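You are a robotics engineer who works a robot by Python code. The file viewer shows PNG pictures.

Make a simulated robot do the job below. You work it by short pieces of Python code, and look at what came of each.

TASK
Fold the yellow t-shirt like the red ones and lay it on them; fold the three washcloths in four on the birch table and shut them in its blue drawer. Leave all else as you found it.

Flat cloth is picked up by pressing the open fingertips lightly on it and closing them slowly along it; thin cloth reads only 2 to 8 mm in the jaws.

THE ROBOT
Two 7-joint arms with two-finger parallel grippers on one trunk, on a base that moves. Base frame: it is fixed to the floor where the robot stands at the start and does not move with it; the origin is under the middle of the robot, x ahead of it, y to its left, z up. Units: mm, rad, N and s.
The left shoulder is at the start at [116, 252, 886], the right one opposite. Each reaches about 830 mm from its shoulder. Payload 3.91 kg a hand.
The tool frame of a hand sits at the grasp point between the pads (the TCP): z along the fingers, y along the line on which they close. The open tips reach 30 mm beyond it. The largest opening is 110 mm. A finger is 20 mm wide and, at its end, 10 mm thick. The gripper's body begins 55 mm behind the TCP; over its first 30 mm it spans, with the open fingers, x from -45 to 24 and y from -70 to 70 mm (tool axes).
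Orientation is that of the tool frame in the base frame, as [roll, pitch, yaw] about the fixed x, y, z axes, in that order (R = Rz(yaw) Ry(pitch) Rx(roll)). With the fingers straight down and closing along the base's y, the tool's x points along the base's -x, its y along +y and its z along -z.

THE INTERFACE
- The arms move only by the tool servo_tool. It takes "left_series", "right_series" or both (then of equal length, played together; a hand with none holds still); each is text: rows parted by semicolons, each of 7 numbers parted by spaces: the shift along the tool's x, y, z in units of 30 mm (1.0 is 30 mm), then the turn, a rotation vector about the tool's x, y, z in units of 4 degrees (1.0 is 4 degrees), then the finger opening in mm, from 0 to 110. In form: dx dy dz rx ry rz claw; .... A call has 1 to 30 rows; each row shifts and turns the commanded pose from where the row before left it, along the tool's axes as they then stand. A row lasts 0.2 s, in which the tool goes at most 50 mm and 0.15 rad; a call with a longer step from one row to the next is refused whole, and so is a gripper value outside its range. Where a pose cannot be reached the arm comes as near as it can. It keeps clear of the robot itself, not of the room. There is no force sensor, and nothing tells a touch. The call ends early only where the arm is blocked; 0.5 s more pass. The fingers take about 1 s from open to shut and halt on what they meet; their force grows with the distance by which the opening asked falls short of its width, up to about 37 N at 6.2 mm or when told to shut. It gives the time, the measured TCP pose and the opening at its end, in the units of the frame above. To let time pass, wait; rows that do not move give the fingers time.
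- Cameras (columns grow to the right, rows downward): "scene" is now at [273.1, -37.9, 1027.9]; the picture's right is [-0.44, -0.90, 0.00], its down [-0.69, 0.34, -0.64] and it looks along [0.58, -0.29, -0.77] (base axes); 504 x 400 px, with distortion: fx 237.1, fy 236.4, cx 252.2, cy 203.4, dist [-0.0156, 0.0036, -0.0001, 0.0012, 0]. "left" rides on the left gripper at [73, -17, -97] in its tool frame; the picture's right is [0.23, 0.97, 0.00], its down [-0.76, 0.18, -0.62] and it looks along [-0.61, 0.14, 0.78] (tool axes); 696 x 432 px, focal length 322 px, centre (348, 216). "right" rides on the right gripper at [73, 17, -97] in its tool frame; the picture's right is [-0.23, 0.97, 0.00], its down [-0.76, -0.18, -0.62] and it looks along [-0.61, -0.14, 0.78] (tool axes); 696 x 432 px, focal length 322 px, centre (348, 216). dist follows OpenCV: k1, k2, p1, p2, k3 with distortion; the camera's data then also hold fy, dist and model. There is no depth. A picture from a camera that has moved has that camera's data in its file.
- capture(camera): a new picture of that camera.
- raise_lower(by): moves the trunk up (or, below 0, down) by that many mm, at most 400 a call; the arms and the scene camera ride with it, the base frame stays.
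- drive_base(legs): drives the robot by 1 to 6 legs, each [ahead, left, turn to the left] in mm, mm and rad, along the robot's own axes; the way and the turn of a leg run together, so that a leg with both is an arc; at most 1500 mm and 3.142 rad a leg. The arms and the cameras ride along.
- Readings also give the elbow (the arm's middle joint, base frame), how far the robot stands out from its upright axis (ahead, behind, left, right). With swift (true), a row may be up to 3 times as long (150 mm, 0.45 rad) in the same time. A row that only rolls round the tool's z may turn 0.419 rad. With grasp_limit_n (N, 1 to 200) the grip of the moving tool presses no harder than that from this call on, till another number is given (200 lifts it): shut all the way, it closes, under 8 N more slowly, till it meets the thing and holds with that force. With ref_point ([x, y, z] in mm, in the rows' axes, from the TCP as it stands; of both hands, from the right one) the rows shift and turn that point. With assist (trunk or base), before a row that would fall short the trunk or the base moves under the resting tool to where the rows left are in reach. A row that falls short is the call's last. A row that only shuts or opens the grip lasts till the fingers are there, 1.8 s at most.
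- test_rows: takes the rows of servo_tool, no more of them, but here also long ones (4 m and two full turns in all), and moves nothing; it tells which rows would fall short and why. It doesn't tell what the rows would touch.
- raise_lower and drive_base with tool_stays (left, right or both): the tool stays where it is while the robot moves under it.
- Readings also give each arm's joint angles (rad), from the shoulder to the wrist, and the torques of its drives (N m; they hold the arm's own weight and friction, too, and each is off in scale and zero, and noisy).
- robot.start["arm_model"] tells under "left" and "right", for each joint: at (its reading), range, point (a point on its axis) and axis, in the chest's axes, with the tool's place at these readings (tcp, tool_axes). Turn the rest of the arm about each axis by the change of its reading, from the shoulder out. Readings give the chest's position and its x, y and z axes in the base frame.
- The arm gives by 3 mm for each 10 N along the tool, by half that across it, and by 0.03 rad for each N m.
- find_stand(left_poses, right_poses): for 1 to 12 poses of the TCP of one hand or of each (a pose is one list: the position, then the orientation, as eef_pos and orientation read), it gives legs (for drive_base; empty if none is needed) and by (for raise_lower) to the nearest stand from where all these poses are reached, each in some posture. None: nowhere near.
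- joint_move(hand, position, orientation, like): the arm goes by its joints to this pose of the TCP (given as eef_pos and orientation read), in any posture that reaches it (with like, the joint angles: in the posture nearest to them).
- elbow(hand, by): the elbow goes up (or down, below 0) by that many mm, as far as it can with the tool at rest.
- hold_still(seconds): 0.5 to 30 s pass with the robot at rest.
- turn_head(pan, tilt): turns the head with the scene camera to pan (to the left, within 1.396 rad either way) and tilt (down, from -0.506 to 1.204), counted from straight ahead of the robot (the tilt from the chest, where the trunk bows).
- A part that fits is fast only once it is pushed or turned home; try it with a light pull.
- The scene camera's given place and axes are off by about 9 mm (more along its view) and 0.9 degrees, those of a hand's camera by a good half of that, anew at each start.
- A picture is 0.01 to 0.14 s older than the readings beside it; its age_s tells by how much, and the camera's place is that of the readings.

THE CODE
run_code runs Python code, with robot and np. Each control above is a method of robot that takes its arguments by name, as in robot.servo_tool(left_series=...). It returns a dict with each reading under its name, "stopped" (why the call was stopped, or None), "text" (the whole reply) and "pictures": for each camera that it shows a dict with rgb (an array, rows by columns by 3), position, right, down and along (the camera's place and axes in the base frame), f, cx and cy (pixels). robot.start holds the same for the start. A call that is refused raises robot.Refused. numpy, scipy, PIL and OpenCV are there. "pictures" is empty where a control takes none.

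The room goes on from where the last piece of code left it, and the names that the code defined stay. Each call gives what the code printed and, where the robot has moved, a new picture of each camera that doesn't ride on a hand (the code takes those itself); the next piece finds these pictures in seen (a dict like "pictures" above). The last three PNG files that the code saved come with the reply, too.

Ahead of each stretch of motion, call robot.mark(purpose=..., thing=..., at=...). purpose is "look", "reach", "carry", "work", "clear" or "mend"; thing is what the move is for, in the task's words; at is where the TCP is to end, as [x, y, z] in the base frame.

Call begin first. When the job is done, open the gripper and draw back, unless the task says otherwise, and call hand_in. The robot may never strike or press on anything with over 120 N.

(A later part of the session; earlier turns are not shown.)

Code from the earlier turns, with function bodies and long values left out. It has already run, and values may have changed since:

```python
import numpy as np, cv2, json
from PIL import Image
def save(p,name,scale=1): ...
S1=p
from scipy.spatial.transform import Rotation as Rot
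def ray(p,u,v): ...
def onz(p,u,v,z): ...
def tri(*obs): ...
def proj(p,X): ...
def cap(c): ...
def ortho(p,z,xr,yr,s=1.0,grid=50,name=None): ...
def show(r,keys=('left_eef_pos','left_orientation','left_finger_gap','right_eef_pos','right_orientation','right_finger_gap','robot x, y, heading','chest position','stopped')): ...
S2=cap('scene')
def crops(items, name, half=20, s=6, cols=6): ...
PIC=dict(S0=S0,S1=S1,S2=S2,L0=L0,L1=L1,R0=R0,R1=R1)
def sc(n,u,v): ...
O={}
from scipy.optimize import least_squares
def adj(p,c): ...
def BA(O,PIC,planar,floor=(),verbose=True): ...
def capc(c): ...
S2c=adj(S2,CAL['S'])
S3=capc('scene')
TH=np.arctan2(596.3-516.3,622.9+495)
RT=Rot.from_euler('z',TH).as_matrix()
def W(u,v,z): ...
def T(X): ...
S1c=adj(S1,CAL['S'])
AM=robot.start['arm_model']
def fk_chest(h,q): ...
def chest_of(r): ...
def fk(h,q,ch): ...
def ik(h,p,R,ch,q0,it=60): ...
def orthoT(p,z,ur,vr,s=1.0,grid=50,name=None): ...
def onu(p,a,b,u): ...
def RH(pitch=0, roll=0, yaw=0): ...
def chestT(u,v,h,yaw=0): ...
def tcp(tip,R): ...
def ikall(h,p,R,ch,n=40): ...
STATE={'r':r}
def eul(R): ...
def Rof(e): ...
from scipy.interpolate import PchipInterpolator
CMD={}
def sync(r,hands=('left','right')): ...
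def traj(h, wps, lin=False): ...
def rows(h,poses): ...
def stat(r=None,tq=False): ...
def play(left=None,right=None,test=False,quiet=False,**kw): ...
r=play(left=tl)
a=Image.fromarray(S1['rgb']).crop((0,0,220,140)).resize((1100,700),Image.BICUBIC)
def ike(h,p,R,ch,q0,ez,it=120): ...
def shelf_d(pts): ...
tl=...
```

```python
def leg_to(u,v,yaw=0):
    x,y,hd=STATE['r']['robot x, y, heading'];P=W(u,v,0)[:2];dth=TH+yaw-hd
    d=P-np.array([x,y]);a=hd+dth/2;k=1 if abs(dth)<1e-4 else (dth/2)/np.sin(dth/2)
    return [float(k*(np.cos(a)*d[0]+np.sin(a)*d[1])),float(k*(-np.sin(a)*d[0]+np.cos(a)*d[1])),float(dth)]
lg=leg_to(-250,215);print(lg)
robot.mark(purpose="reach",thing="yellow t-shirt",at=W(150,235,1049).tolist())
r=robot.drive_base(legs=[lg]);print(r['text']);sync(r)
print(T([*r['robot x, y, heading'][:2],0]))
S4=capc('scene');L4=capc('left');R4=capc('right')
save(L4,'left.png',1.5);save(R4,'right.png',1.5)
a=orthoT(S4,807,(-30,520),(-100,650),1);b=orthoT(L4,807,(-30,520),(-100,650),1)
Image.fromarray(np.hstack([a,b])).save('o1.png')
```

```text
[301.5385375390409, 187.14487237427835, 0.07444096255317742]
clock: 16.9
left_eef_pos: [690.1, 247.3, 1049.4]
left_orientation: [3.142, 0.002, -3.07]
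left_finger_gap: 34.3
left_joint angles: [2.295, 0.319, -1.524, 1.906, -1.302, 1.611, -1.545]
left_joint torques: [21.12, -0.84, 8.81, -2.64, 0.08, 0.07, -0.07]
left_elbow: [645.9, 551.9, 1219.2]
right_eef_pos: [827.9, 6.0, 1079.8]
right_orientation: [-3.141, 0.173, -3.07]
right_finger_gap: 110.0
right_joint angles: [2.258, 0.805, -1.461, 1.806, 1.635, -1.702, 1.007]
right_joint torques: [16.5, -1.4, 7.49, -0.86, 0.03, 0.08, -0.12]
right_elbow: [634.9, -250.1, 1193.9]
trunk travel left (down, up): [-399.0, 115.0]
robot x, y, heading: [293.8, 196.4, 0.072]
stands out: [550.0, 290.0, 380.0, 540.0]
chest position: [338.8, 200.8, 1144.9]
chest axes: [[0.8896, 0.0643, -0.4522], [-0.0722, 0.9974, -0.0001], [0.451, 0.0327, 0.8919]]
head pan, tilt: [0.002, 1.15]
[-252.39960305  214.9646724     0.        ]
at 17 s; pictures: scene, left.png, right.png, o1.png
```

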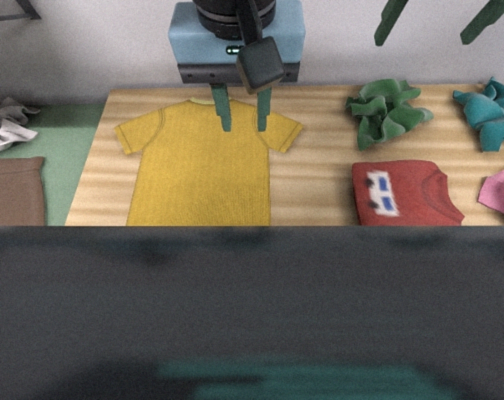

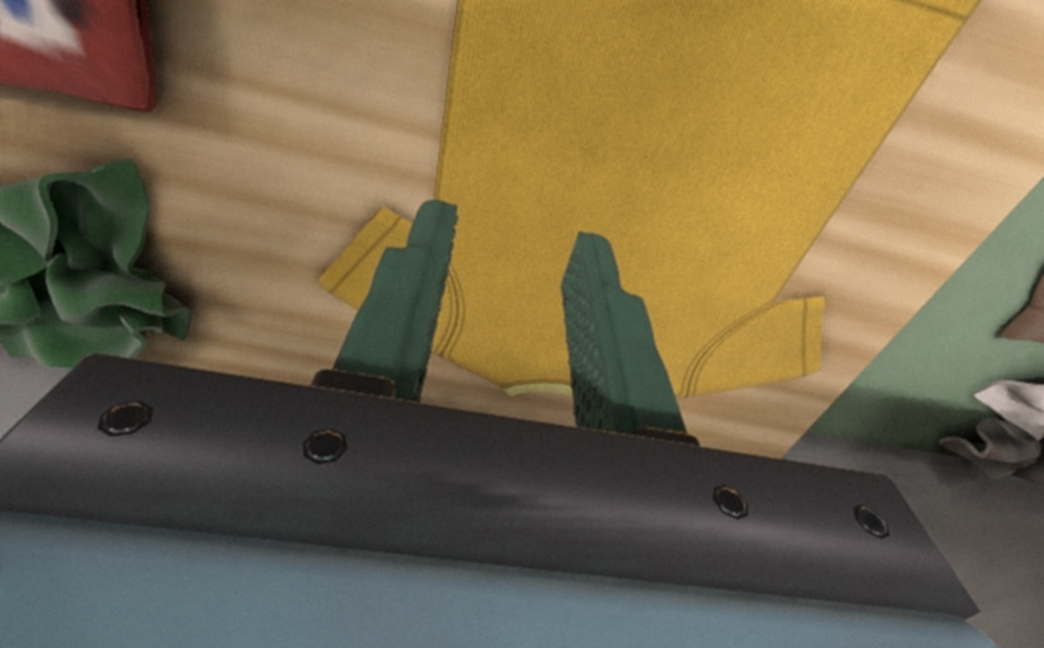

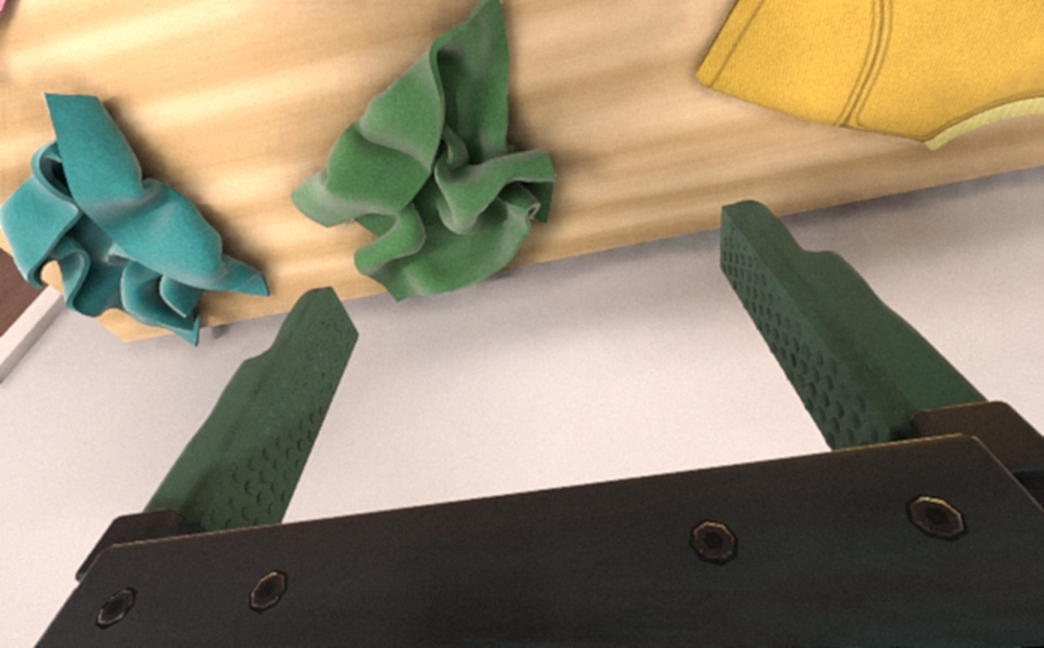

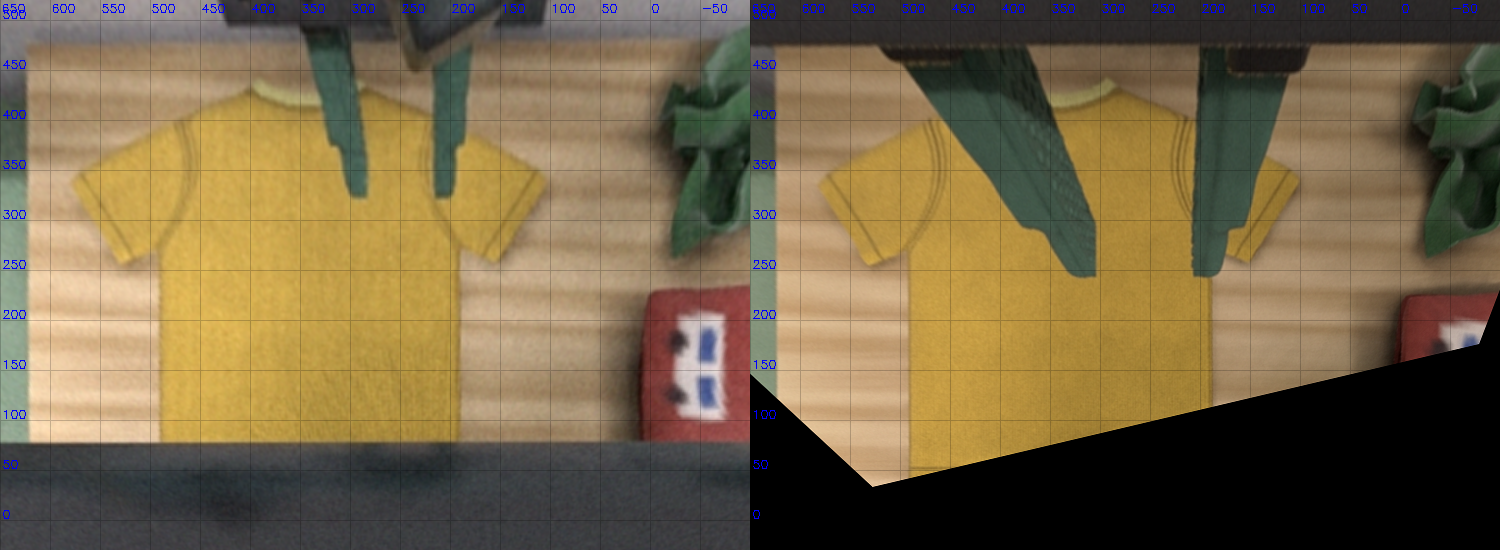

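```python
def wp(n,tip,R=None,g=None):
    R=RH() if R is None else R
    return (n,W(*tcp(tip,R)),RT@R,g)
tl=traj('left',[wp(7,(70,213,900),g=32),wp(4,(56,212,832),g=32)])
tr=traj('right',[wp(7,(320,125,905),g=36),wp(4,(322,142,832),g=36)])
robot.mark(purpose="reach",thing="yellow t-shirt",at=W(56,212,837).tolist())
play(tl,tr,test=True)
r=play(tl,tr);stat(tq=True)
L5=capc('left');R5=capc('right');S5=capc('scene')
save(L5,'left.png',1.5);save(R5,'right.png',1.5)
a=orthoT(L5,807,(-20,200),(120,320),3);b=orthoT(R5,807,(240,460),(60,260),3)
Image.fromarray(np.hstack([a,b])).save('o1.png')
```

```text
every row is in reach
left tip(T) [ 55.8 212.3 832.2] err [-0.3  0.1  0.2] rot err 0.006 gap 32.3 q [ 2.02  0.18 -1.84  2.12 -1.73  1.36 -1.17] elb [ 143.  498. 1123.] 
right tip(T) [321.8 141.9 832.1] err [-0.1 -0.2  0.1] rot err 0.005 gap 36.0 q [ 1.9   0.29 -1.62  1.29  1.47 -1.45  1.02] elb [ 135. -101. 1091.] 
t 19.6 stopped None
left tip(T) [ 55.8 212.3 832.2] err [-0.3  0.1  0.2] rot err 0.006 gap 32.3 q [ 2.02  0.18 -1.84  2.12 -1.73  1.36 -1.17] elb [ 143.  498. 1123.] [17.88, -0.83, 7.94, -0.7, -0.01, -0.04, -0.08]
right tip(T) [321.8 141.9 832.1] err [-0.1 -0.2  0.1] rot err 0.005 gap 36.0 q [ 1.9   0.29 -1.62  1.29  1.47 -1.45  1.02] elb [ 135. -101. 1091.] [20.51, -0.14, 7.27, 1.25, 0.12, 0.09, -0.07]
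t 19.6 stopped None
at 20 s; pictures: scene, left.png, right.png, o1.png
```

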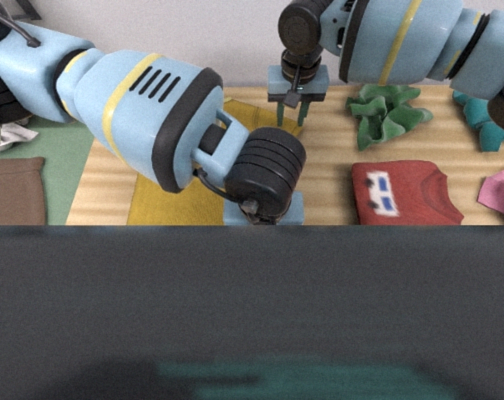

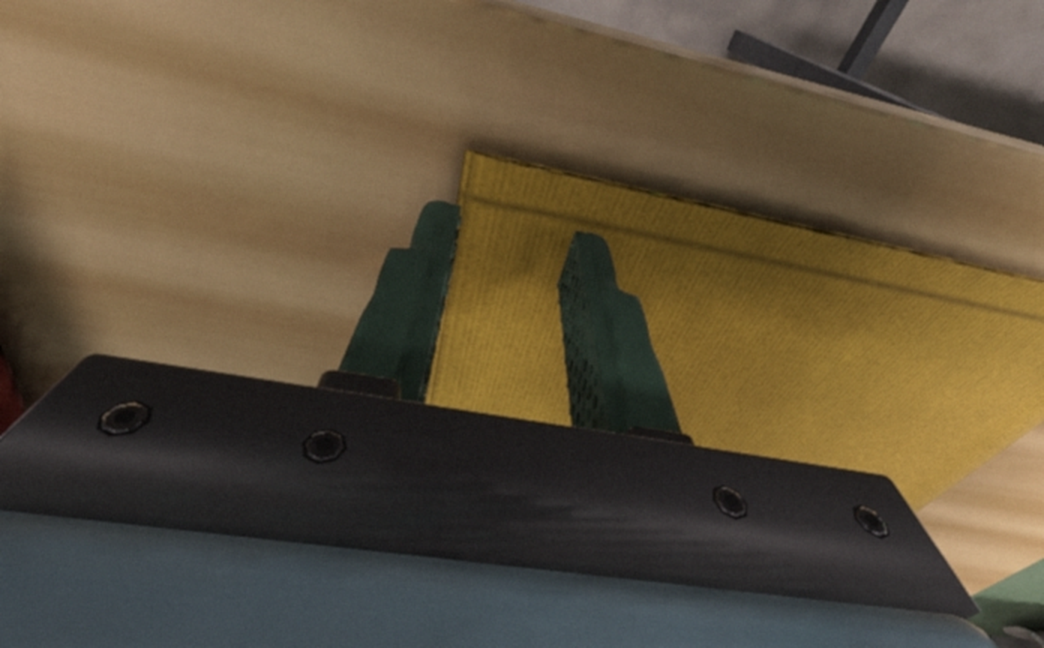

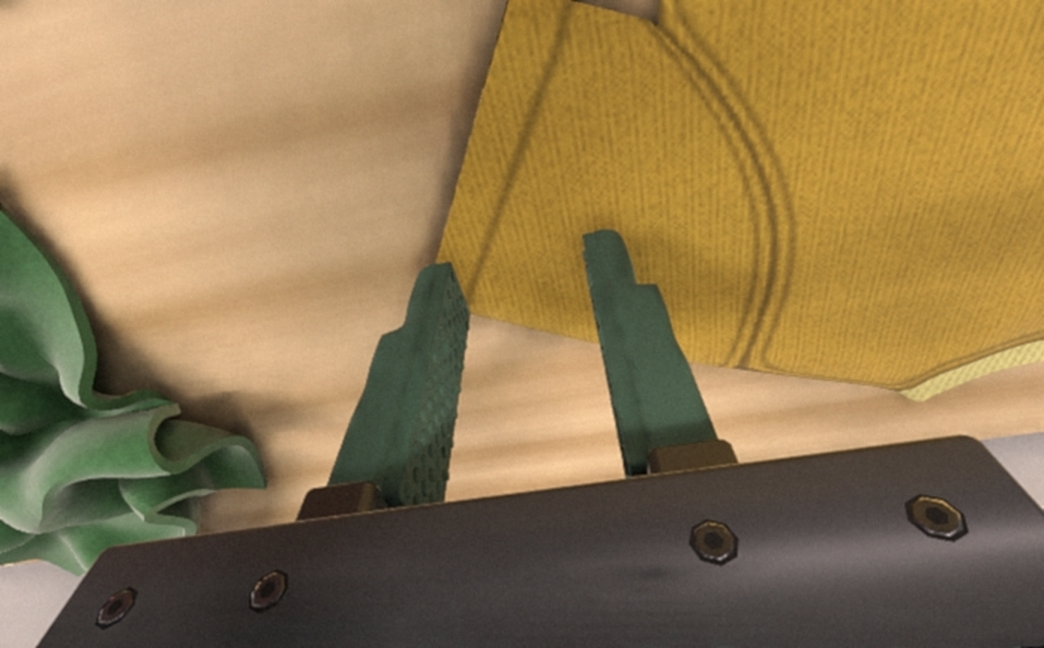

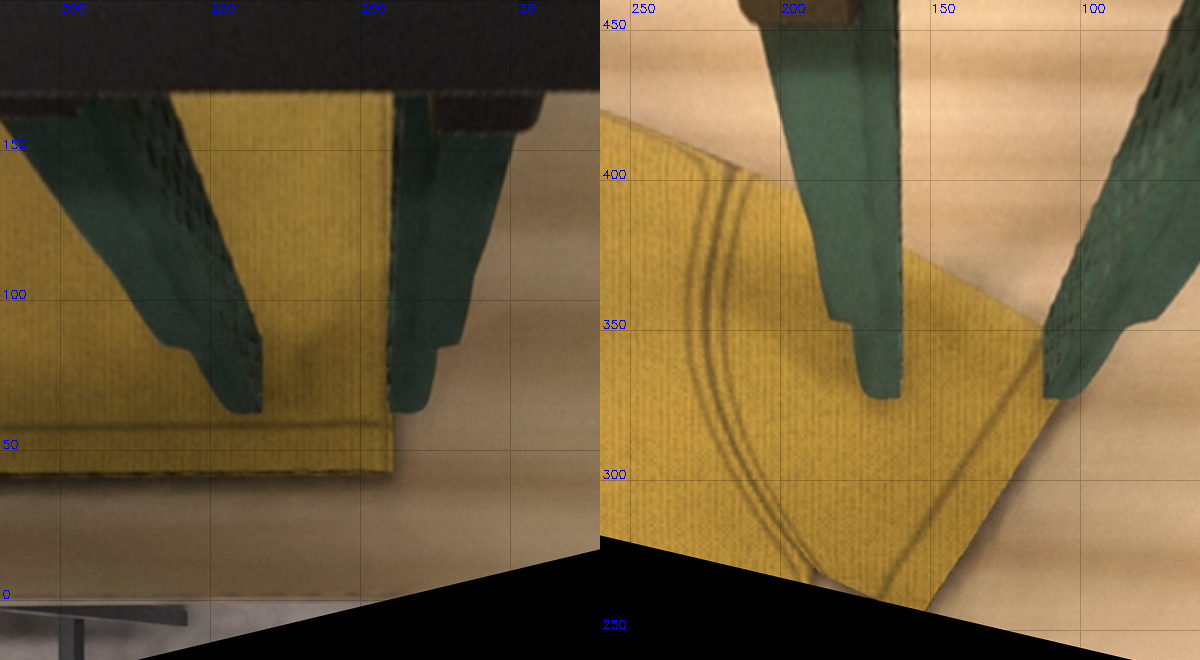

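```python
PIC.update(S3=S3['raw'],S4=S4['raw'],L4=L4['raw'],R4=R4['raw'],L5=L5['raw'],R5=R5['raw'])
FING={'L':[(110,(10,-1),sc('L0',319,176)),(110,(-10,-1),sc('L0',321,236)),(110,(10,1),sc('L0',698,258)),(110,(-10,1),sc('L0',673,304)),(32.3,(10,1),sc('L5',577,232)),(32.3,(-10,1),sc('L5',559,283)),(32.3,(10,-1),sc('L5',460,206))],
'R':[(110,(10,1),sc('R0',723,207)),(110,(-10,1),sc('R0',721,263)),(110,(10,-1),sc('R0',332,287)),(110,(-10,-1),sc('R0',360,334)),(36,(10,1),sc('R5',583,235)),(36,(10,-1),sc('R5',452,263)),(36,(-10,-1),sc('R5',470,312))]}
NEW={'hemR':[sc('L5',467,151),sc('S3',361,255)],'hemL':[sc('S3',123,273)],'slvR':[sc('L4',318,281),sc('R4',695,77),sc('S3',432,96),('S4',303.5,125.5)],
'slvR2':[sc('L4',384,207),sc('L1',527,316),('S4',285.5,152.5),sc('S3',399,135)],'slvL':[sc('L4',821,370),('S4',114.5,126),sc('S3',116,122)],'slvL2':[sc('L4',823,296),('S4',126,154),sc('S3',134,156)],
'colR':[sc('R4',931,151),sc('R5',916,402),sc('L4',510,396)],'tabL':[sc('S3',7,311)],'tabR':[sc('S3',914,245)],'pit':[sc('R5',655,20),sc('L1',556,328)]}
it=[(k+' '+n,PIC[n],u,v) for k,o in NEW.items() for n,u,v in o]
crops(it,'c1.png',half=14,s=7)
crops([(n+str(k),PIC[n],u,v) for c in 'LR' for g,k,(n,u,v) in FING[c]],'c2.png',half=14,s=7,cols=7)
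```

```text
at 20 s; pictures: c1.png, c2.png
```

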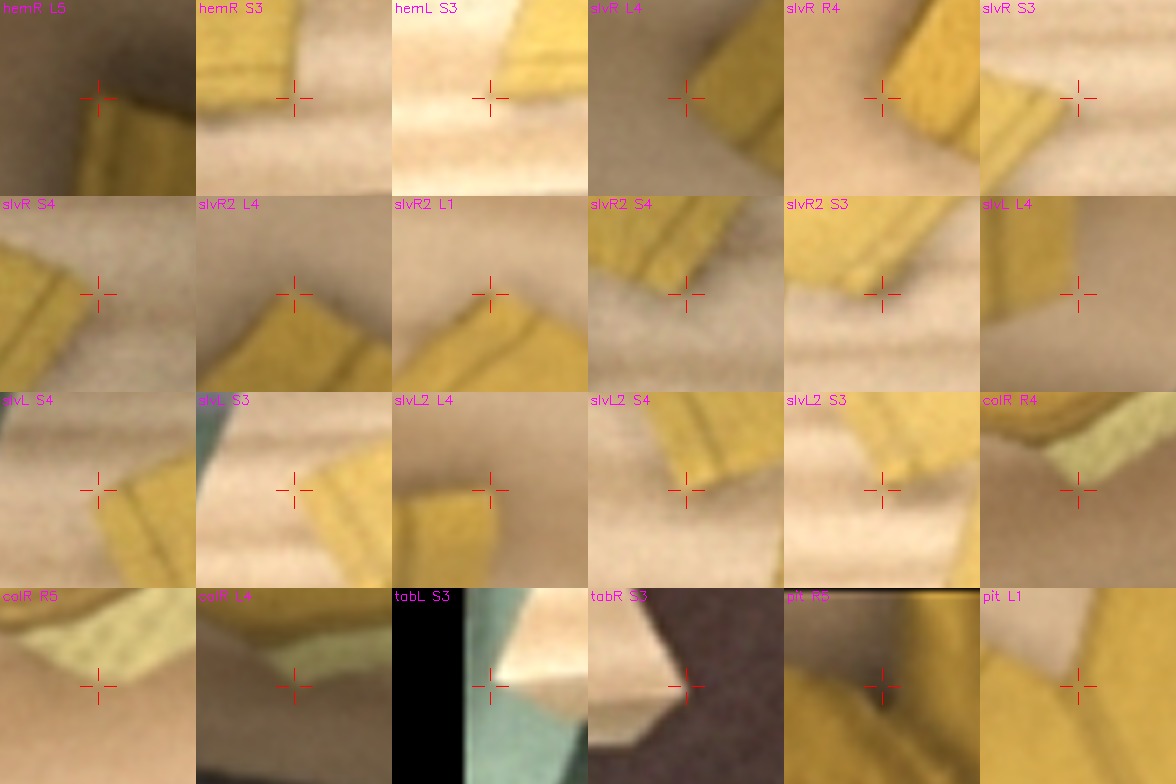

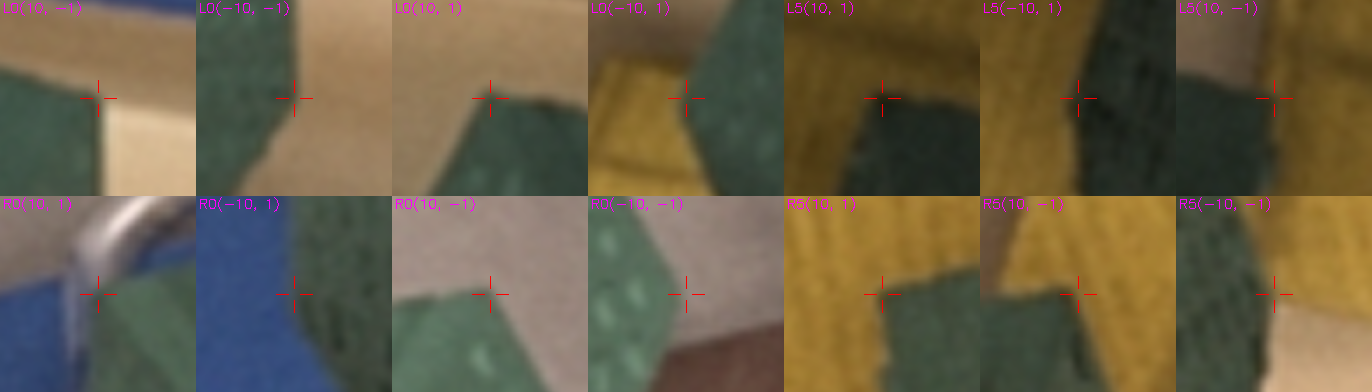

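```python
c2={('hemR','L5'):(-5,-3),('hemR','S3'):(-3,10),('hemL','S3'):(3,3),('slvR','S3'):(-5,0),('slvR','S4'):(-5,0),('slvR2','S4'):(-8,5),('slvR2','S3'):(-4,5),('slvL','L4'):(-8,3),('slvL','S4'):(-8,7),('slvL','S3'):(5,-3),('slvL2','L4'):(7,-3),('slvL2','S4'):(-5,3),('tabL','S3'):(0,-4),('pit','R5'):(5,20),('pit','L1'):(-15,-5)}
for k,o in NEW.items():
    O.setdefault(k,[]);O[k]+=[(n,u+c2.get((k,n),(0,0))[0]/7,v+c2.get((k,n),(0,0))[1]/7) for n,u,v in o]
fc={'L':[(3,-3),(2,15),(-5,-5),(-7,0),(-3,-3),(-3,0),(-7,-5)],'R':[(-4,0),(-4,25),(0,-4),(-10,0),(-2,-3),(-3,-5),(-5,5)]}
def toolcam(c):
    h={'L':'left','R':'right'}[c];p=PIC[c+'5'];rr=STATE['r'];R=Rof(rr[h+'_orientation']);t=np.array(rr[h+'_eef_pos'])
    q=dict(p);q['position']=R.T@(np.array(p['position'])-t)
    for k in('right','down','along'):q[k]=R.T@np.array(p[k])
    return q
TC={c:toolcam(c) for c in 'LR'};print(TC['L']['position'],TC['R']['position'])
def BA2(O,PIC,planar,floor=()):
    names=list(O);pn=sorted({n for o in O.values() for n,_,_ in o})
    X0=[tri(*[(PIC[n],u,v) for n,u,v in O[k]])[0] for k in names]
    x0=np.concatenate([np.zeros(18),[805,0,10],np.zeros(6*len(pn)),np.ravel(X0)])
    sg={'S':np.array([4,4,7,.009,.009,.009]),'L':np.array([2.5,2.5,4,.0055,.0055,.0055]),'R':np.array([2.5,2.5,4,.0055,.0055,.0055])}
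    sp={'S':np.array([1,1,1,.002,.002,.002]),'L':np.array([2,2,2,.004,.004,.004]),'R':np.array([2,2,2,.004,.004,.004])}
    def f(x):
        cal={k:x[6*i:6*i+6] for i,k in enumerate('SLR')}
        zt,dy,hw=x[18:21];pp=x[21:21+6*len(pn)].reshape(-1,6);X=x[21+6*len(pn):].reshape(-1,3)
        Q={n:adj(PIC[n],cal[n[0]]+pp[i]) for i,n in enumerate(pn)}
        res=[cal[k]/sg[k] for k in 'SLR']+[pp[i]/sp[n[0]] for i,n in enumerate(pn)]+[[dy/1,(hw-10)/1]]
        for c in 'LR':
            q=adj(TC[c],cal[c])
            for (g,(a,b),(n,u,v)),(du,dv) in zip(FING[c],fc[c]):
                res.append((proj(q,[a/10*hw,b*(g/2+dy),30])[0][0]-[u+du/7,v+dv/7])/(0.8 if a>0 else 2))
        for k,Xk in zip(names,X):
            for n,u,v in O[k]:
                res.append((proj(Q[n],Xk)[0][0]-[u,v])/(2.5 if 'foot' in k else 0.7))
            if k in planar: res.append([(Xk[2]-zt-planar[k])/1.5])
            if k in floor: res.append([Xk[2]/3])
        return np.concatenate(res)
    s=least_squares(f,x0,x_scale='jac',loss='soft_l1',f_scale=2,max_nfev=40)
    C=np.linalg.inv(s.jac.T@s.jac);x=s.x
    print('cost',s.cost,'n',len(s.fun),'zt,dy,hw',x[18:21],'+-',C[18,18]**.5)
    for i,k in enumerate('SLR'): print(k,x[6*i:6*i+3].round(1),np.degrees(x[6*i+3:6*i+6]).round(2))
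    for i,n in enumerate(pn):
        A=np.stack([PIC[n][k] for k in('right','down','along')],1);print(n,((A@x[21+6*i:24+6*i])@RT).round(1),end=';')
    print()
    for k,Xk in zip(names,x[21+6*len(pn):].reshape(-1,3)): print(k,T(Xk).round(1))
    return {k:x[6*i:6*i+6] for i,k in enumerate('SLR')},x[18]
CAL,ZT=BA2(O,PIC,dict(hemR=3,hemL=3,slvR=3,slvL=3,colR=3,pit=3,tabL=0,tabR=0),floor=('foot','gfoot','tfoot'))
L5=adj(L5['raw'],CAL['L']);R5=adj(R5['raw'],CAL['R'])
a=orthoT(L5,ZT+3,(-20,200),(120,320),3);b=orthoT(R5,ZT+3,(240,460),(60,260),3)
Image.fromarray(np.hstack([a,b])).save('o1.png')
```

```text
[ 72.2430544  -17.48758248 -97.25320329] [ 74.09099728  17.79312086 -97.1367025 ]
cost 61.411706340611474 n 269 zt,dy,hw [802.17613661   1.32616958   9.61131633] +- 2.019050997075626
S [-3.7  5.7  7.1] [-0.36 -1.06  0.2 ]
L [ 4.   2.3 -1. ] [-0.1  -0.18 -0.11]
R [-0.5 -4.8  4.9] [ 0.33 -0.11 -0.29]
L0 [-0.  -2.   5.6];L1 [ 1.2 -0.5 -0.1];L4 [ 1.9 -0.4 -0.8];L5 [-1.3 -0.4 -0.5];R0 [-0.8 -0.  -0.4];R1 [-0.2  0.4 -0.5];R4 [ 0.1  1.  -0.1];R5 [-0.6  0.7 -0. ];S0 [-0.2  0.1 -0.7];S1 [-0.1 -0.2  0.4];S2 [-0.2  0.2 -0.1];S3 [-0.   0.2 -0.2];S4 [ 0.2 -0.   0.2];
hemR [ 38.2 192.8 805.5]
hemL [ 38.8 490.6 805.2]
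slvR [337.6 105.6 805.8]
tabL [ -1.8 626.7 801.7]
tabR [-1.000e-01 -4.929e+02  8.017e+02]
pink2 [ 129.6 -243.5  806.1]
drLL [  7.2  17.7 650.3]
drLR [   8.3 -425.9  651.1]
labUL [   5.5 -149.9  747.7]
foot [ 2.710e+01 -4.652e+02 -1.000e-01]
gfoot [-185.2  664.7   -0. ]
tfoot [ 3.640e+01  5.829e+02 -2.000e-01]
slvR2 [259.3 155.1 801.4]
slvL [335.9 581.8 805.3]
slvL2 [254.  532.3 805.4]
colR [441.  293.8 805.2]
pit [270.  190.1 805.1]
at 20 s; pictures: o1.png
```

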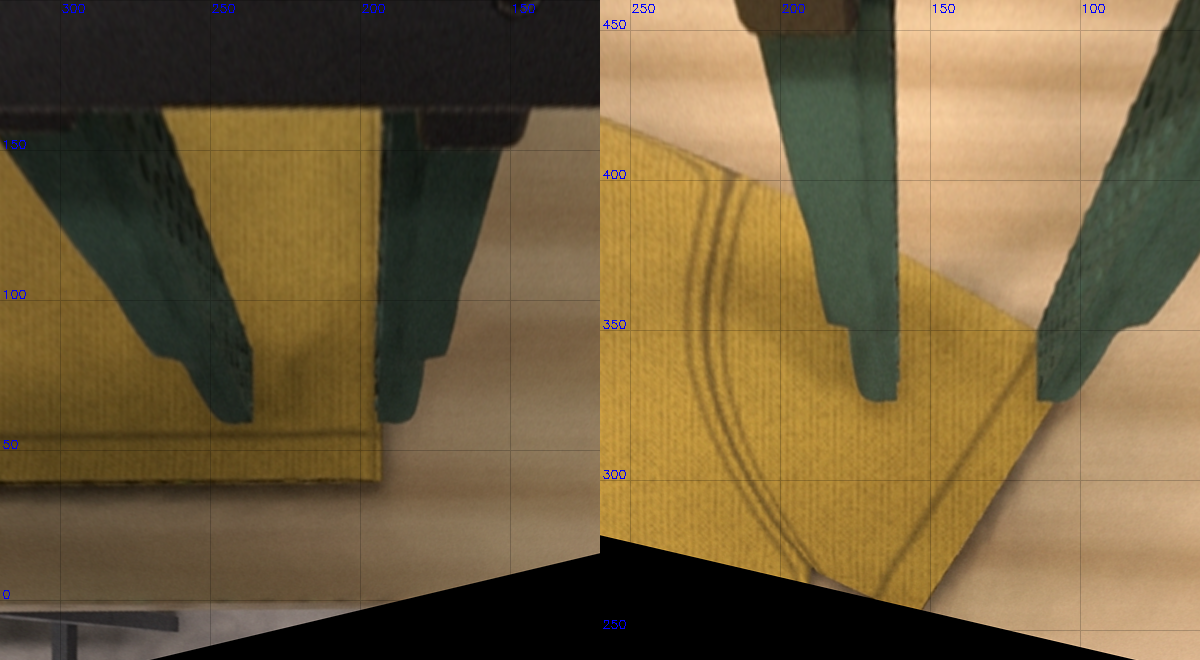

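```python
def fz(h,r,r0):
    q=r[h+'_joint angles'];pp,RR,pts,axs=fk(h,q,chest_of(r))
    J=np.cross(axs,pp-pts)/1000
    dt=np.array(r[h+'_joint torques'])-np.array(r0[h+'_joint torques'])
    return -(J[:,2]@dt)/(J[:,2]@J[:,2])
def zerr(h,r): return r[h+'_eef_pos'][2]-CMD[h][0][2]
robot.mark(purpose="reach",thing="yellow t-shirt",at=W(54,214.5,834).tolist())
r0=play(traj('left',[wp(3,(54,214.5,810))]),traj('right',[wp(3,(322,139.5,810))]),quiet=True)
print([round(zerr(h,r0),2) for h in CMD],r0['left_joint torques'],r0['right_joint torques'])
zl=zr=810;dl=dr=False
for i in range(4):
    if not dl: zl-=2.5
    if not dr: zr-=2.5
    r=play(traj('left',[wp(1,(54,214.5,zl))]),traj('right',[wp(1,(322,139.5,zr))]),quiet=True)
    print(zl,zr,[(h,round(zerr(h,r),2),round(fz(h,r,r0),1)) for h in CMD],r['left_joint torques'],r['right_joint torques'])
    dl=dl or fz('left',r,r0)>5 or zerr('left',r)-zerr('left',r0)>1.5
    dr=dr or fz('right',r,r0)>5 or zerr('right',r)-zerr('right',r0)>1.5
    if dl and dr: break
save(capc('left'),'left.png',1.5);save(capc('right'),'right.png',1.5)
```

```text
[np.float64(0.1), np.float64(0.4)] [17.94, -1.72, 7.85, -0.28, 0.06, -0.05, -0.05] [20.12, -0.15, 7.04, 1.28, 0.1, 0.04, -0.1]
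807.5 807.5 [('left', np.float64(-0.3), np.float64(-0.8)), ('right', np.float64(0.1), np.float64(-0.5))] [18.23, -1.68, 8.0, -0.25, -0.02, -0.03, -0.02] [20.48, -0.06, 6.99, 1.42, 0.12, 0.01, -0.09]
805.0 805.0 [('left', np.float64(0.5), np.float64(-0.5)), ('right', np.float64(1.5), np.float64(2.2))] [18.29, -1.63, 7.79, -0.15, 0.12, 0.03, -0.05] [18.98, -1.17, 6.32, 0.74, 0.11, 0.05, -0.14]
802.5 802.5 [('left', np.float64(2.5), np.float64(4.9)), ('right', np.float64(3.5), np.float64(5.8))] [16.67, -1.96, 6.38, -0.16, 0.26, -0.12, -0.07] [17.17, -1.23, 5.17, 0.71, 0.18, 0.11, -0.14]
800.0 802.5 [('left', np.float64(4.8), np.float64(14.9)), ('right', np.float64(3.6), np.float64(5.3))] [13.33, -1.85, 4.23, -0.93, -0.02, -0.38, -0.07] [17.47, -1.02, 5.23, 1.03, 0.25, 0.13, -0.12]
at 23 s; pictures: scene, left.png, right.png
```

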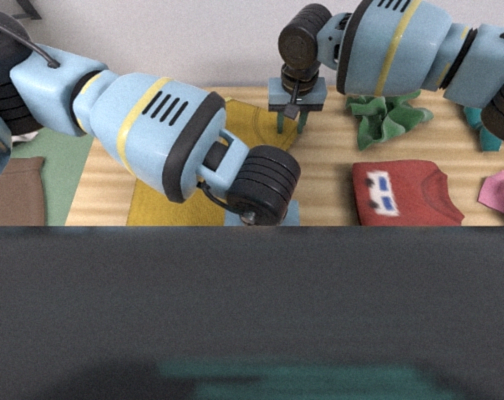

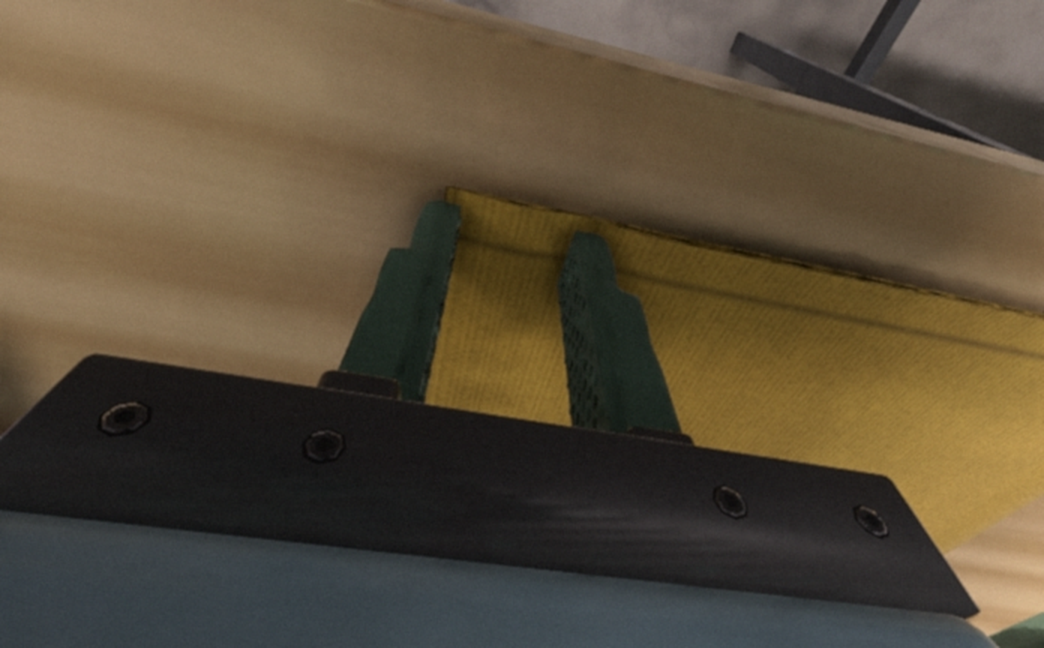

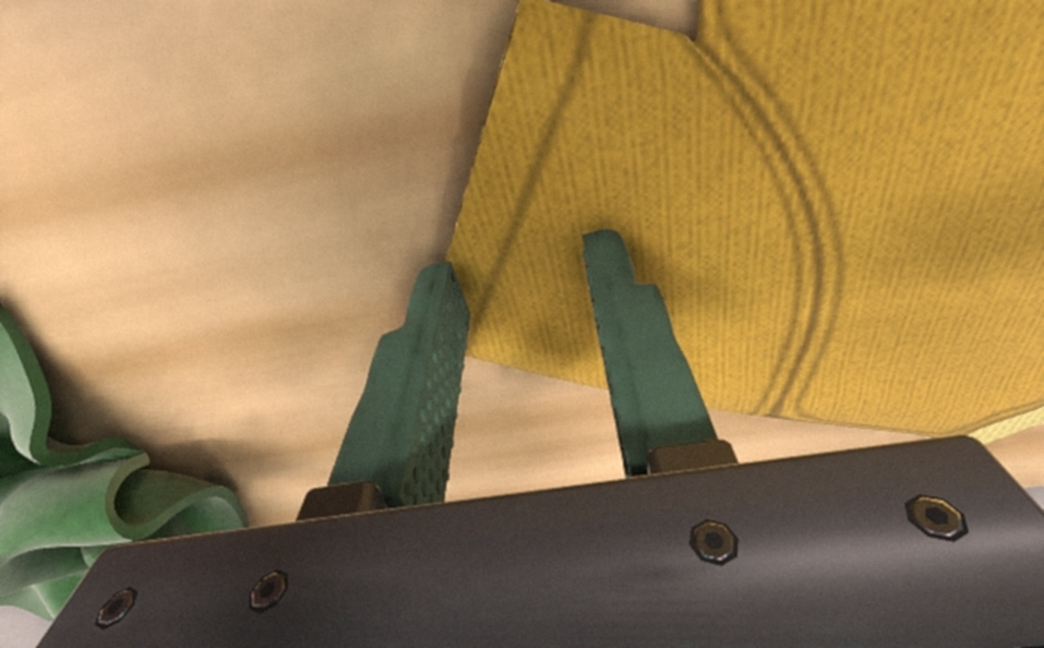

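```python
robot.mark(purpose="work",thing="yellow t-shirt",at=W(54,214.5,832).tolist())
r=play(traj('left',[wp(1,(54,214.5,802),g=28),wp(7,(54,214.5,802),g=0),wp(1,(54,214.5,802),g=0)],lin=True),traj('right',[wp(8,(322,139.5,802.5),g=0),wp(1,(322,139.5,802.5),g=0)],lin=True))
save(capc('left'),'left.png',1.5);save(capc('right'),'right.png',1.5)
```

```text
left tip(T) [ 53.5 214.8 805.1] err [-0.6  0.1  3.1] rot err 0.006 gap 3.6 q [ 1.98  0.18 -1.88  2.11 -1.79  1.33 -1.17] elb [ 142.  499. 1105.] 
right tip(T) [321.9 140.  806. ] err [-0.1  0.5  3.5] rot err 0.005 gap 3.2 q [ 1.88  0.28 -1.66  1.26  1.46 -1.4   1.  ] elb [ 134.  -98. 1081.] 
t 26.1 stopped None
at 26 s; pictures: scene, left.png, right.png
```

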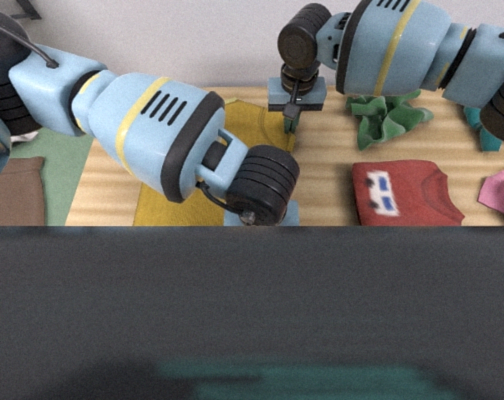

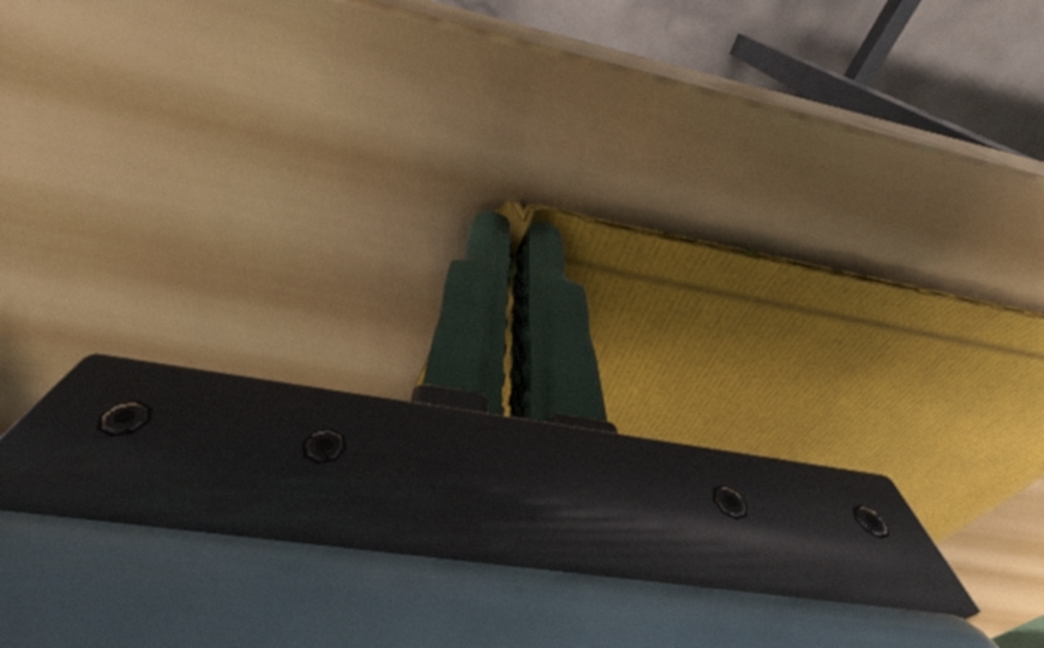

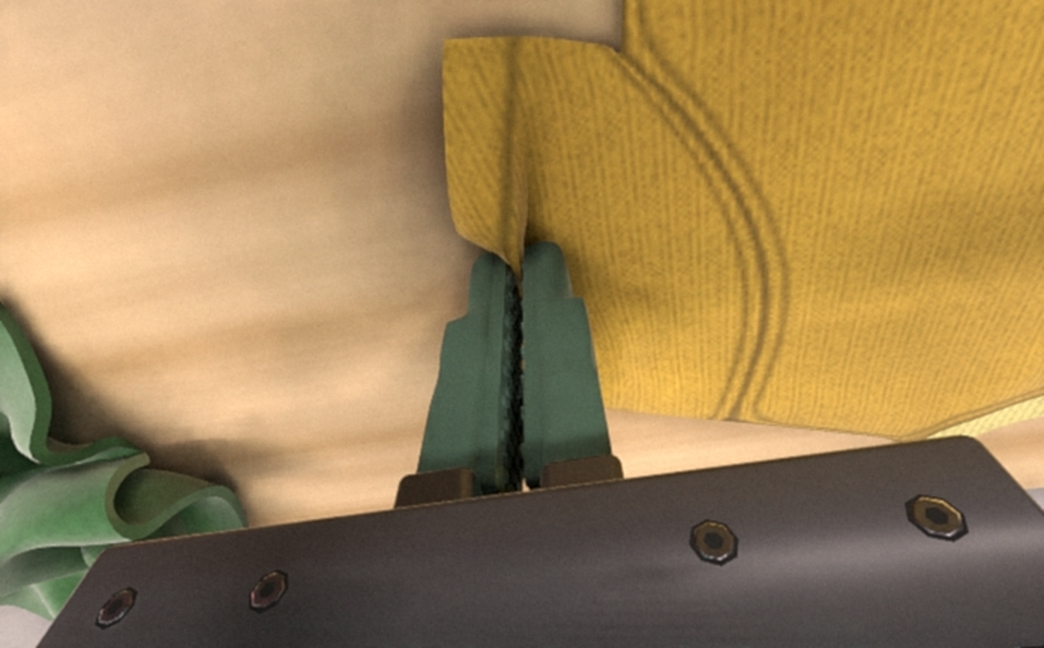

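```python
robot.mark(purpose="carry",thing="yellow t-shirt",at=W(54,159.5,842).tolist())
r=play(traj('left',[wp(1,(54,212,810),g=0),wp(5,(54,159.5,812),g=0)]),traj('right',[wp(1,(322,137,811),g=0),wp(5,(322,84.5,813),g=0)]))
def views(ur=(-20,490),vr=(0,620),z=806,s=1.0,cams=('scene','left','right'),raw=True):
    P={c:capc(c) for c in cams}
    if raw:
        for c in cams:
            if c!='scene': save(P[c],c+'.png',1.5)
    Image.fromarray(np.hstack([orthoT(P[c],z,ur,vr,s) for c in cams])).save('o1.png')
    return P
P=views(vr=(0,560))
```

```text
left tip(T) [ 53.9 159.  812.8] err [-0.1 -0.6  0.8] rot err 0.004 gap 3.6 q [ 1.96  0.02 -1.83  1.96 -1.74  1.36 -1.18] elb [ 142.  446. 1102.] 
right tip(T) [321.6  84.5 813.5] err [-0.3 -0.1  0.5] rot err 0.004 gap 3.1 q [ 1.88  0.42 -1.64  1.36  1.46 -1.42  0.96] elb [ 122. -145. 1084.] 
t 27.8 stopped None
at 28 s; pictures: scene, left.png, right.png, o1.png
```

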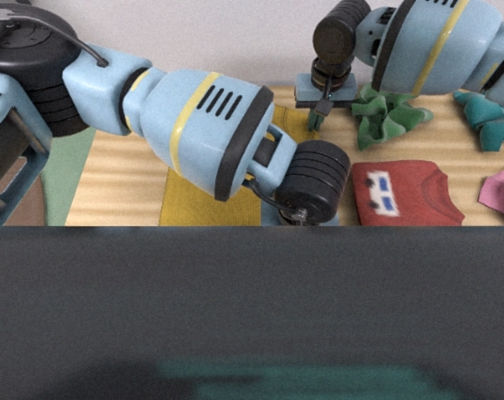

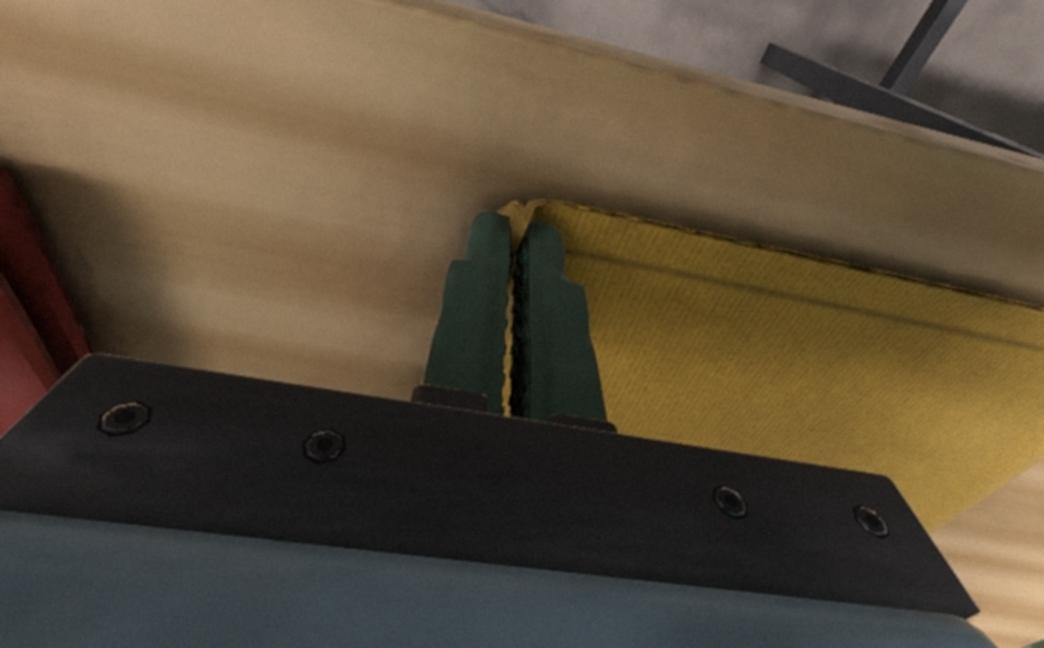

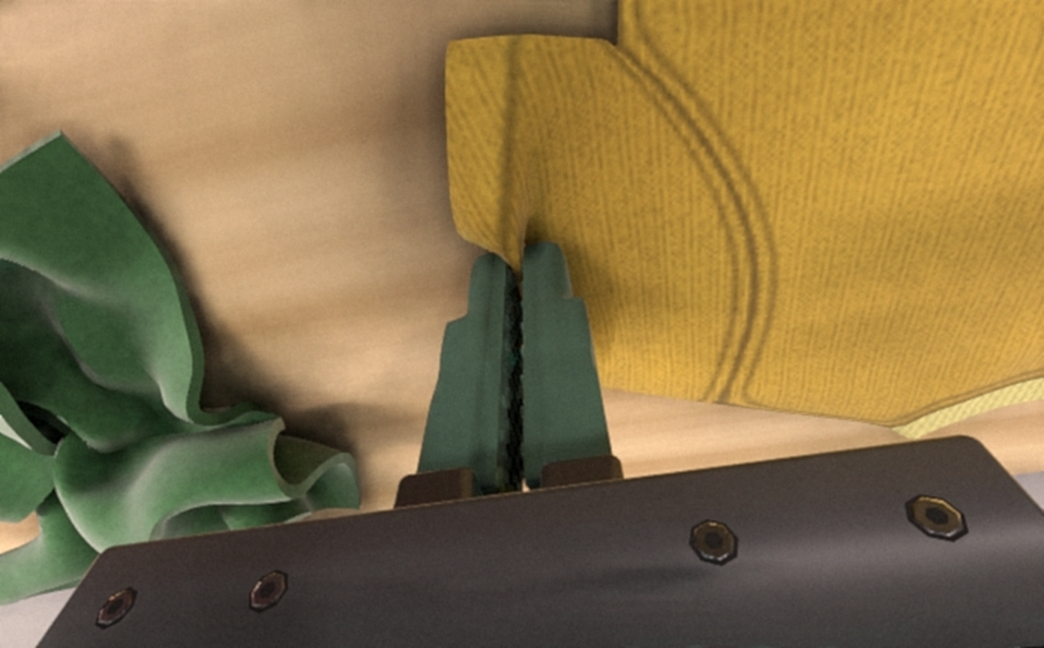

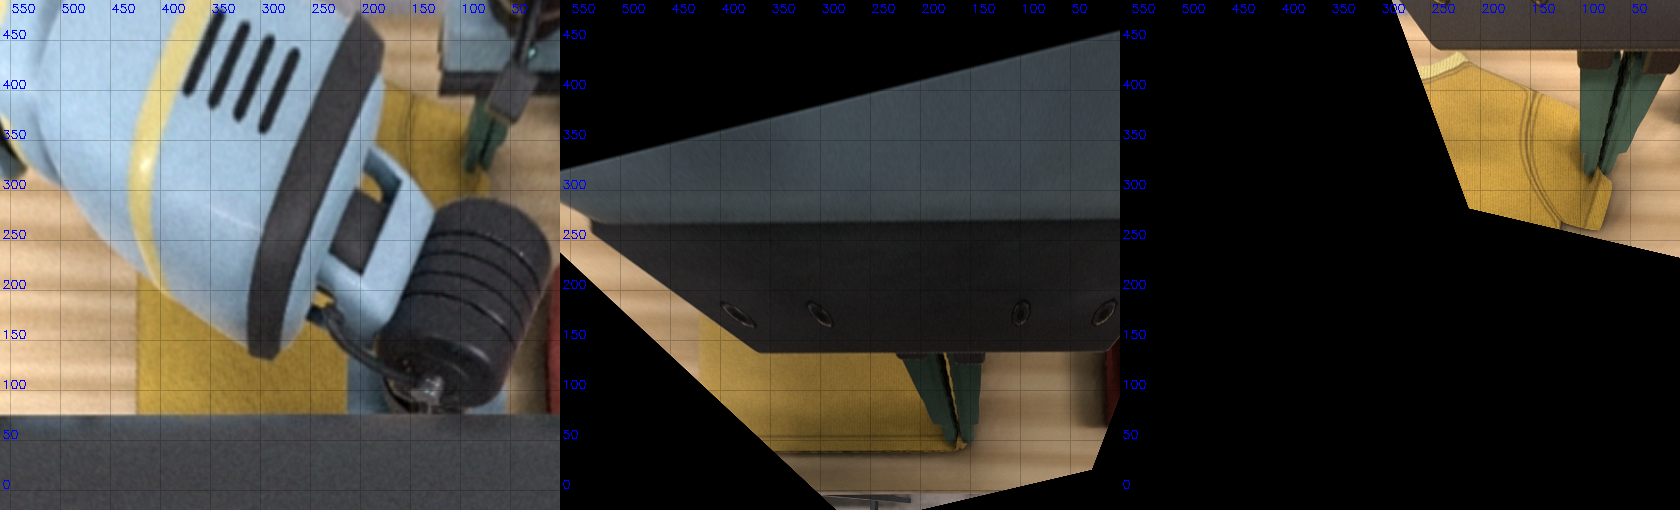

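```python
def chT(r=None):
    c,C=chest_of(r or STATE['r']);return T(c),RT.T@C
def clear_left(r=None):
    r=r or STATE['r'];return round(shelf_d(fk('left',r['left_joint angles'],chT(r))[2]))
for ez in (1060,1010):
    for tip,R in [((54,214,820),RH(0,-30)),((54,250,850),RH(0,-30)),((322,480,806),RH(5)),((322,360,895),RH(10,5))]:
        q,ep,er,pts=ike('left',tcp(tip,R),R,chT(),STATE['r']['left_joint angles'],ez);print(ez,tip,round(ep),q.round(2),pts[3].round(0),round(shelf_d(pts)))
robot.mark(purpose="work",thing="yellow t-shirt",at=W(54,229,846).tolist())
r=robot.elbow(hand='left',by=-80);STATE['r']=r;stat(r)
tl=traj('left',[wp(3,(54,168,835),RH(0,-8),0),wp(3,(54,188,843),RH(0,-18),0),wp(3,(54,205,833),RH(0,-27),0),wp(3,(54,215,821),RH(0,-30),0)])
tr=traj('right',[wp(3,(322,125,868),RH(0,-3),0),wp(3,(322,190,893),RH(3,-10),0),wp(3,(322,255,862),RH(6,-18),0),wp(3,(322,288,821),RH(8,-22),0)])
play(tl,tr,test=True)
```

```text
1060 (54, 214, 820) 0 [ 1.81  0.58 -1.81  2.33 -2.11  0.94 -1.29] [  95.  626. 1060.] 70
1060 (54, 250, 850) 0 [ 1.77  0.73 -1.67  2.42 -2.    1.02 -1.41] [  68.  668. 1060.] 86
1060 (322, 480, 806) 0 [ 1.74  0.75 -1.45  1.52 -1.85  1.42 -2.36] [  64.  672. 1060.] 56
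1060 (322, 360, 895) 0 [ 1.76  0.46 -1.25  1.59 -2.01  1.75 -2.12] [ 112.  592. 1060.] 82
1010 (54, 214, 820) 0 [ 1.6   0.6  -1.6   2.33 -2.11  1.1  -1.4 ] [  73.  632. 1010.] 117
1010 (54, 250, 850) 0 [ 1.54  0.73 -1.44  2.42 -2.01  1.19 -1.5 ] [  48.  667. 1010.] 129
1010 (322, 480, 806) 0 [ 1.51  0.69 -1.1   1.52 -2.03  1.59 -2.43] [  53.  661. 1010.] 99
1010 (322, 360, 895) 0 [ 1.58  0.38 -0.98  1.59 -2.22  1.92 -2.23] [ 103.  570. 1010.] 131
left tip(T) [ 53.6 160.3 812.1] err [-0.4  0.9  0.1] rot err 0.003 gap 3.6 q [ 1.73  0.06 -1.64  1.96 -1.89  1.6  -1.24] elb [ 127.  460. 1031.] 
right tip(T) [321.7  85.  813. ] err [-0.2  0.4  0. ] rot err 0.004 gap 3.1 q [ 1.88  0.42 -1.64  1.36  1.46 -1.42  0.96] elb [ 122. -145. 1084.] 
t 28.8 stopped None
right hand would fall short: row 10, 11, 12 (row 10: the arm would meet the robot's body; short by 7.0 mm and 0.017 rad; no clear posture reaches the last pose from here; it does with the base 71.0 mm ahead and 71.0 to the left; it does with the tool turned by [0.192, -0.157, 0.087] rad about the base axes; with assist the robot looks for a place from which the rows are in reach)
at 29 s; pictures: scene
```

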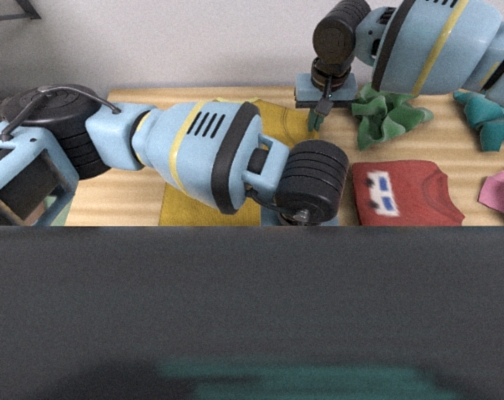

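```python
for pit,rol in((12,-12),(14,-8),(15,-4)):
    tr=traj('right',[wp(3,(322,125,868),RH(3,-1),0),wp(3,(322,190,893),RH(pit*.5,rol*.4),0),wp(3,(322,255,862),RH(pit*.85,rol*.8),0),wp(3,(322,288,821),RH(pit,rol),0)])
    print(pit,rol);play(tl,tr,test=True)
```

```text
12 -12
every row is in reach
14 -8
every row is in reach
15 -4
every row is in reach
at 29 s; pictures: scene
```

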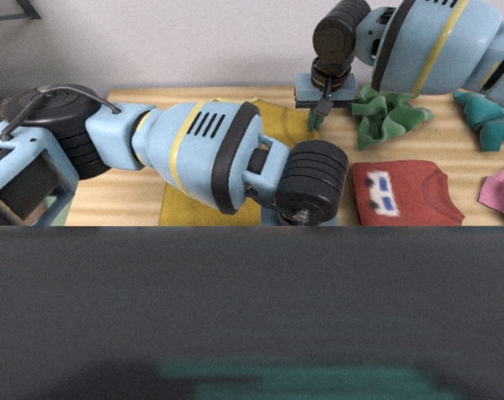

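```python
pit,rol=12,-12
tr=traj('right',[wp(3,(322,125,868),RH(3,-1),0),wp(3,(322,190,893),RH(pit*.5,rol*.4),0),wp(3,(322,255,862),RH(pit*.85,rol*.8),0),wp(3,(322,288,821),RH(pit,rol),0)])
robot.mark(purpose="work",thing="yellow t-shirt",at=tr[-1][0].tolist())
r=play(tl,tr);print(clear_left())
P=views(vr=(0,560))
```

```text
left tip(T) [ 54.  215.2 821. ] err [-0.   0.   0.1] rot err 0.006 gap 3.5 q [ 1.55  0.6  -1.55  2.33 -2.12  1.14 -1.43] elb [ 68. 633. 998.] 
right tip(T) [321.8 288.  821.9] err [-0.2 -0.1  0.9] rot err 0.004 gap 3.1 q [ 1.92 -0.23 -1.75  0.9   1.3  -1.48  1.16] elb [ 125.   69. 1091.] 
t 31.8 stopped None
130
at 32 s; pictures: scene, left.png, right.png, o1.png
```

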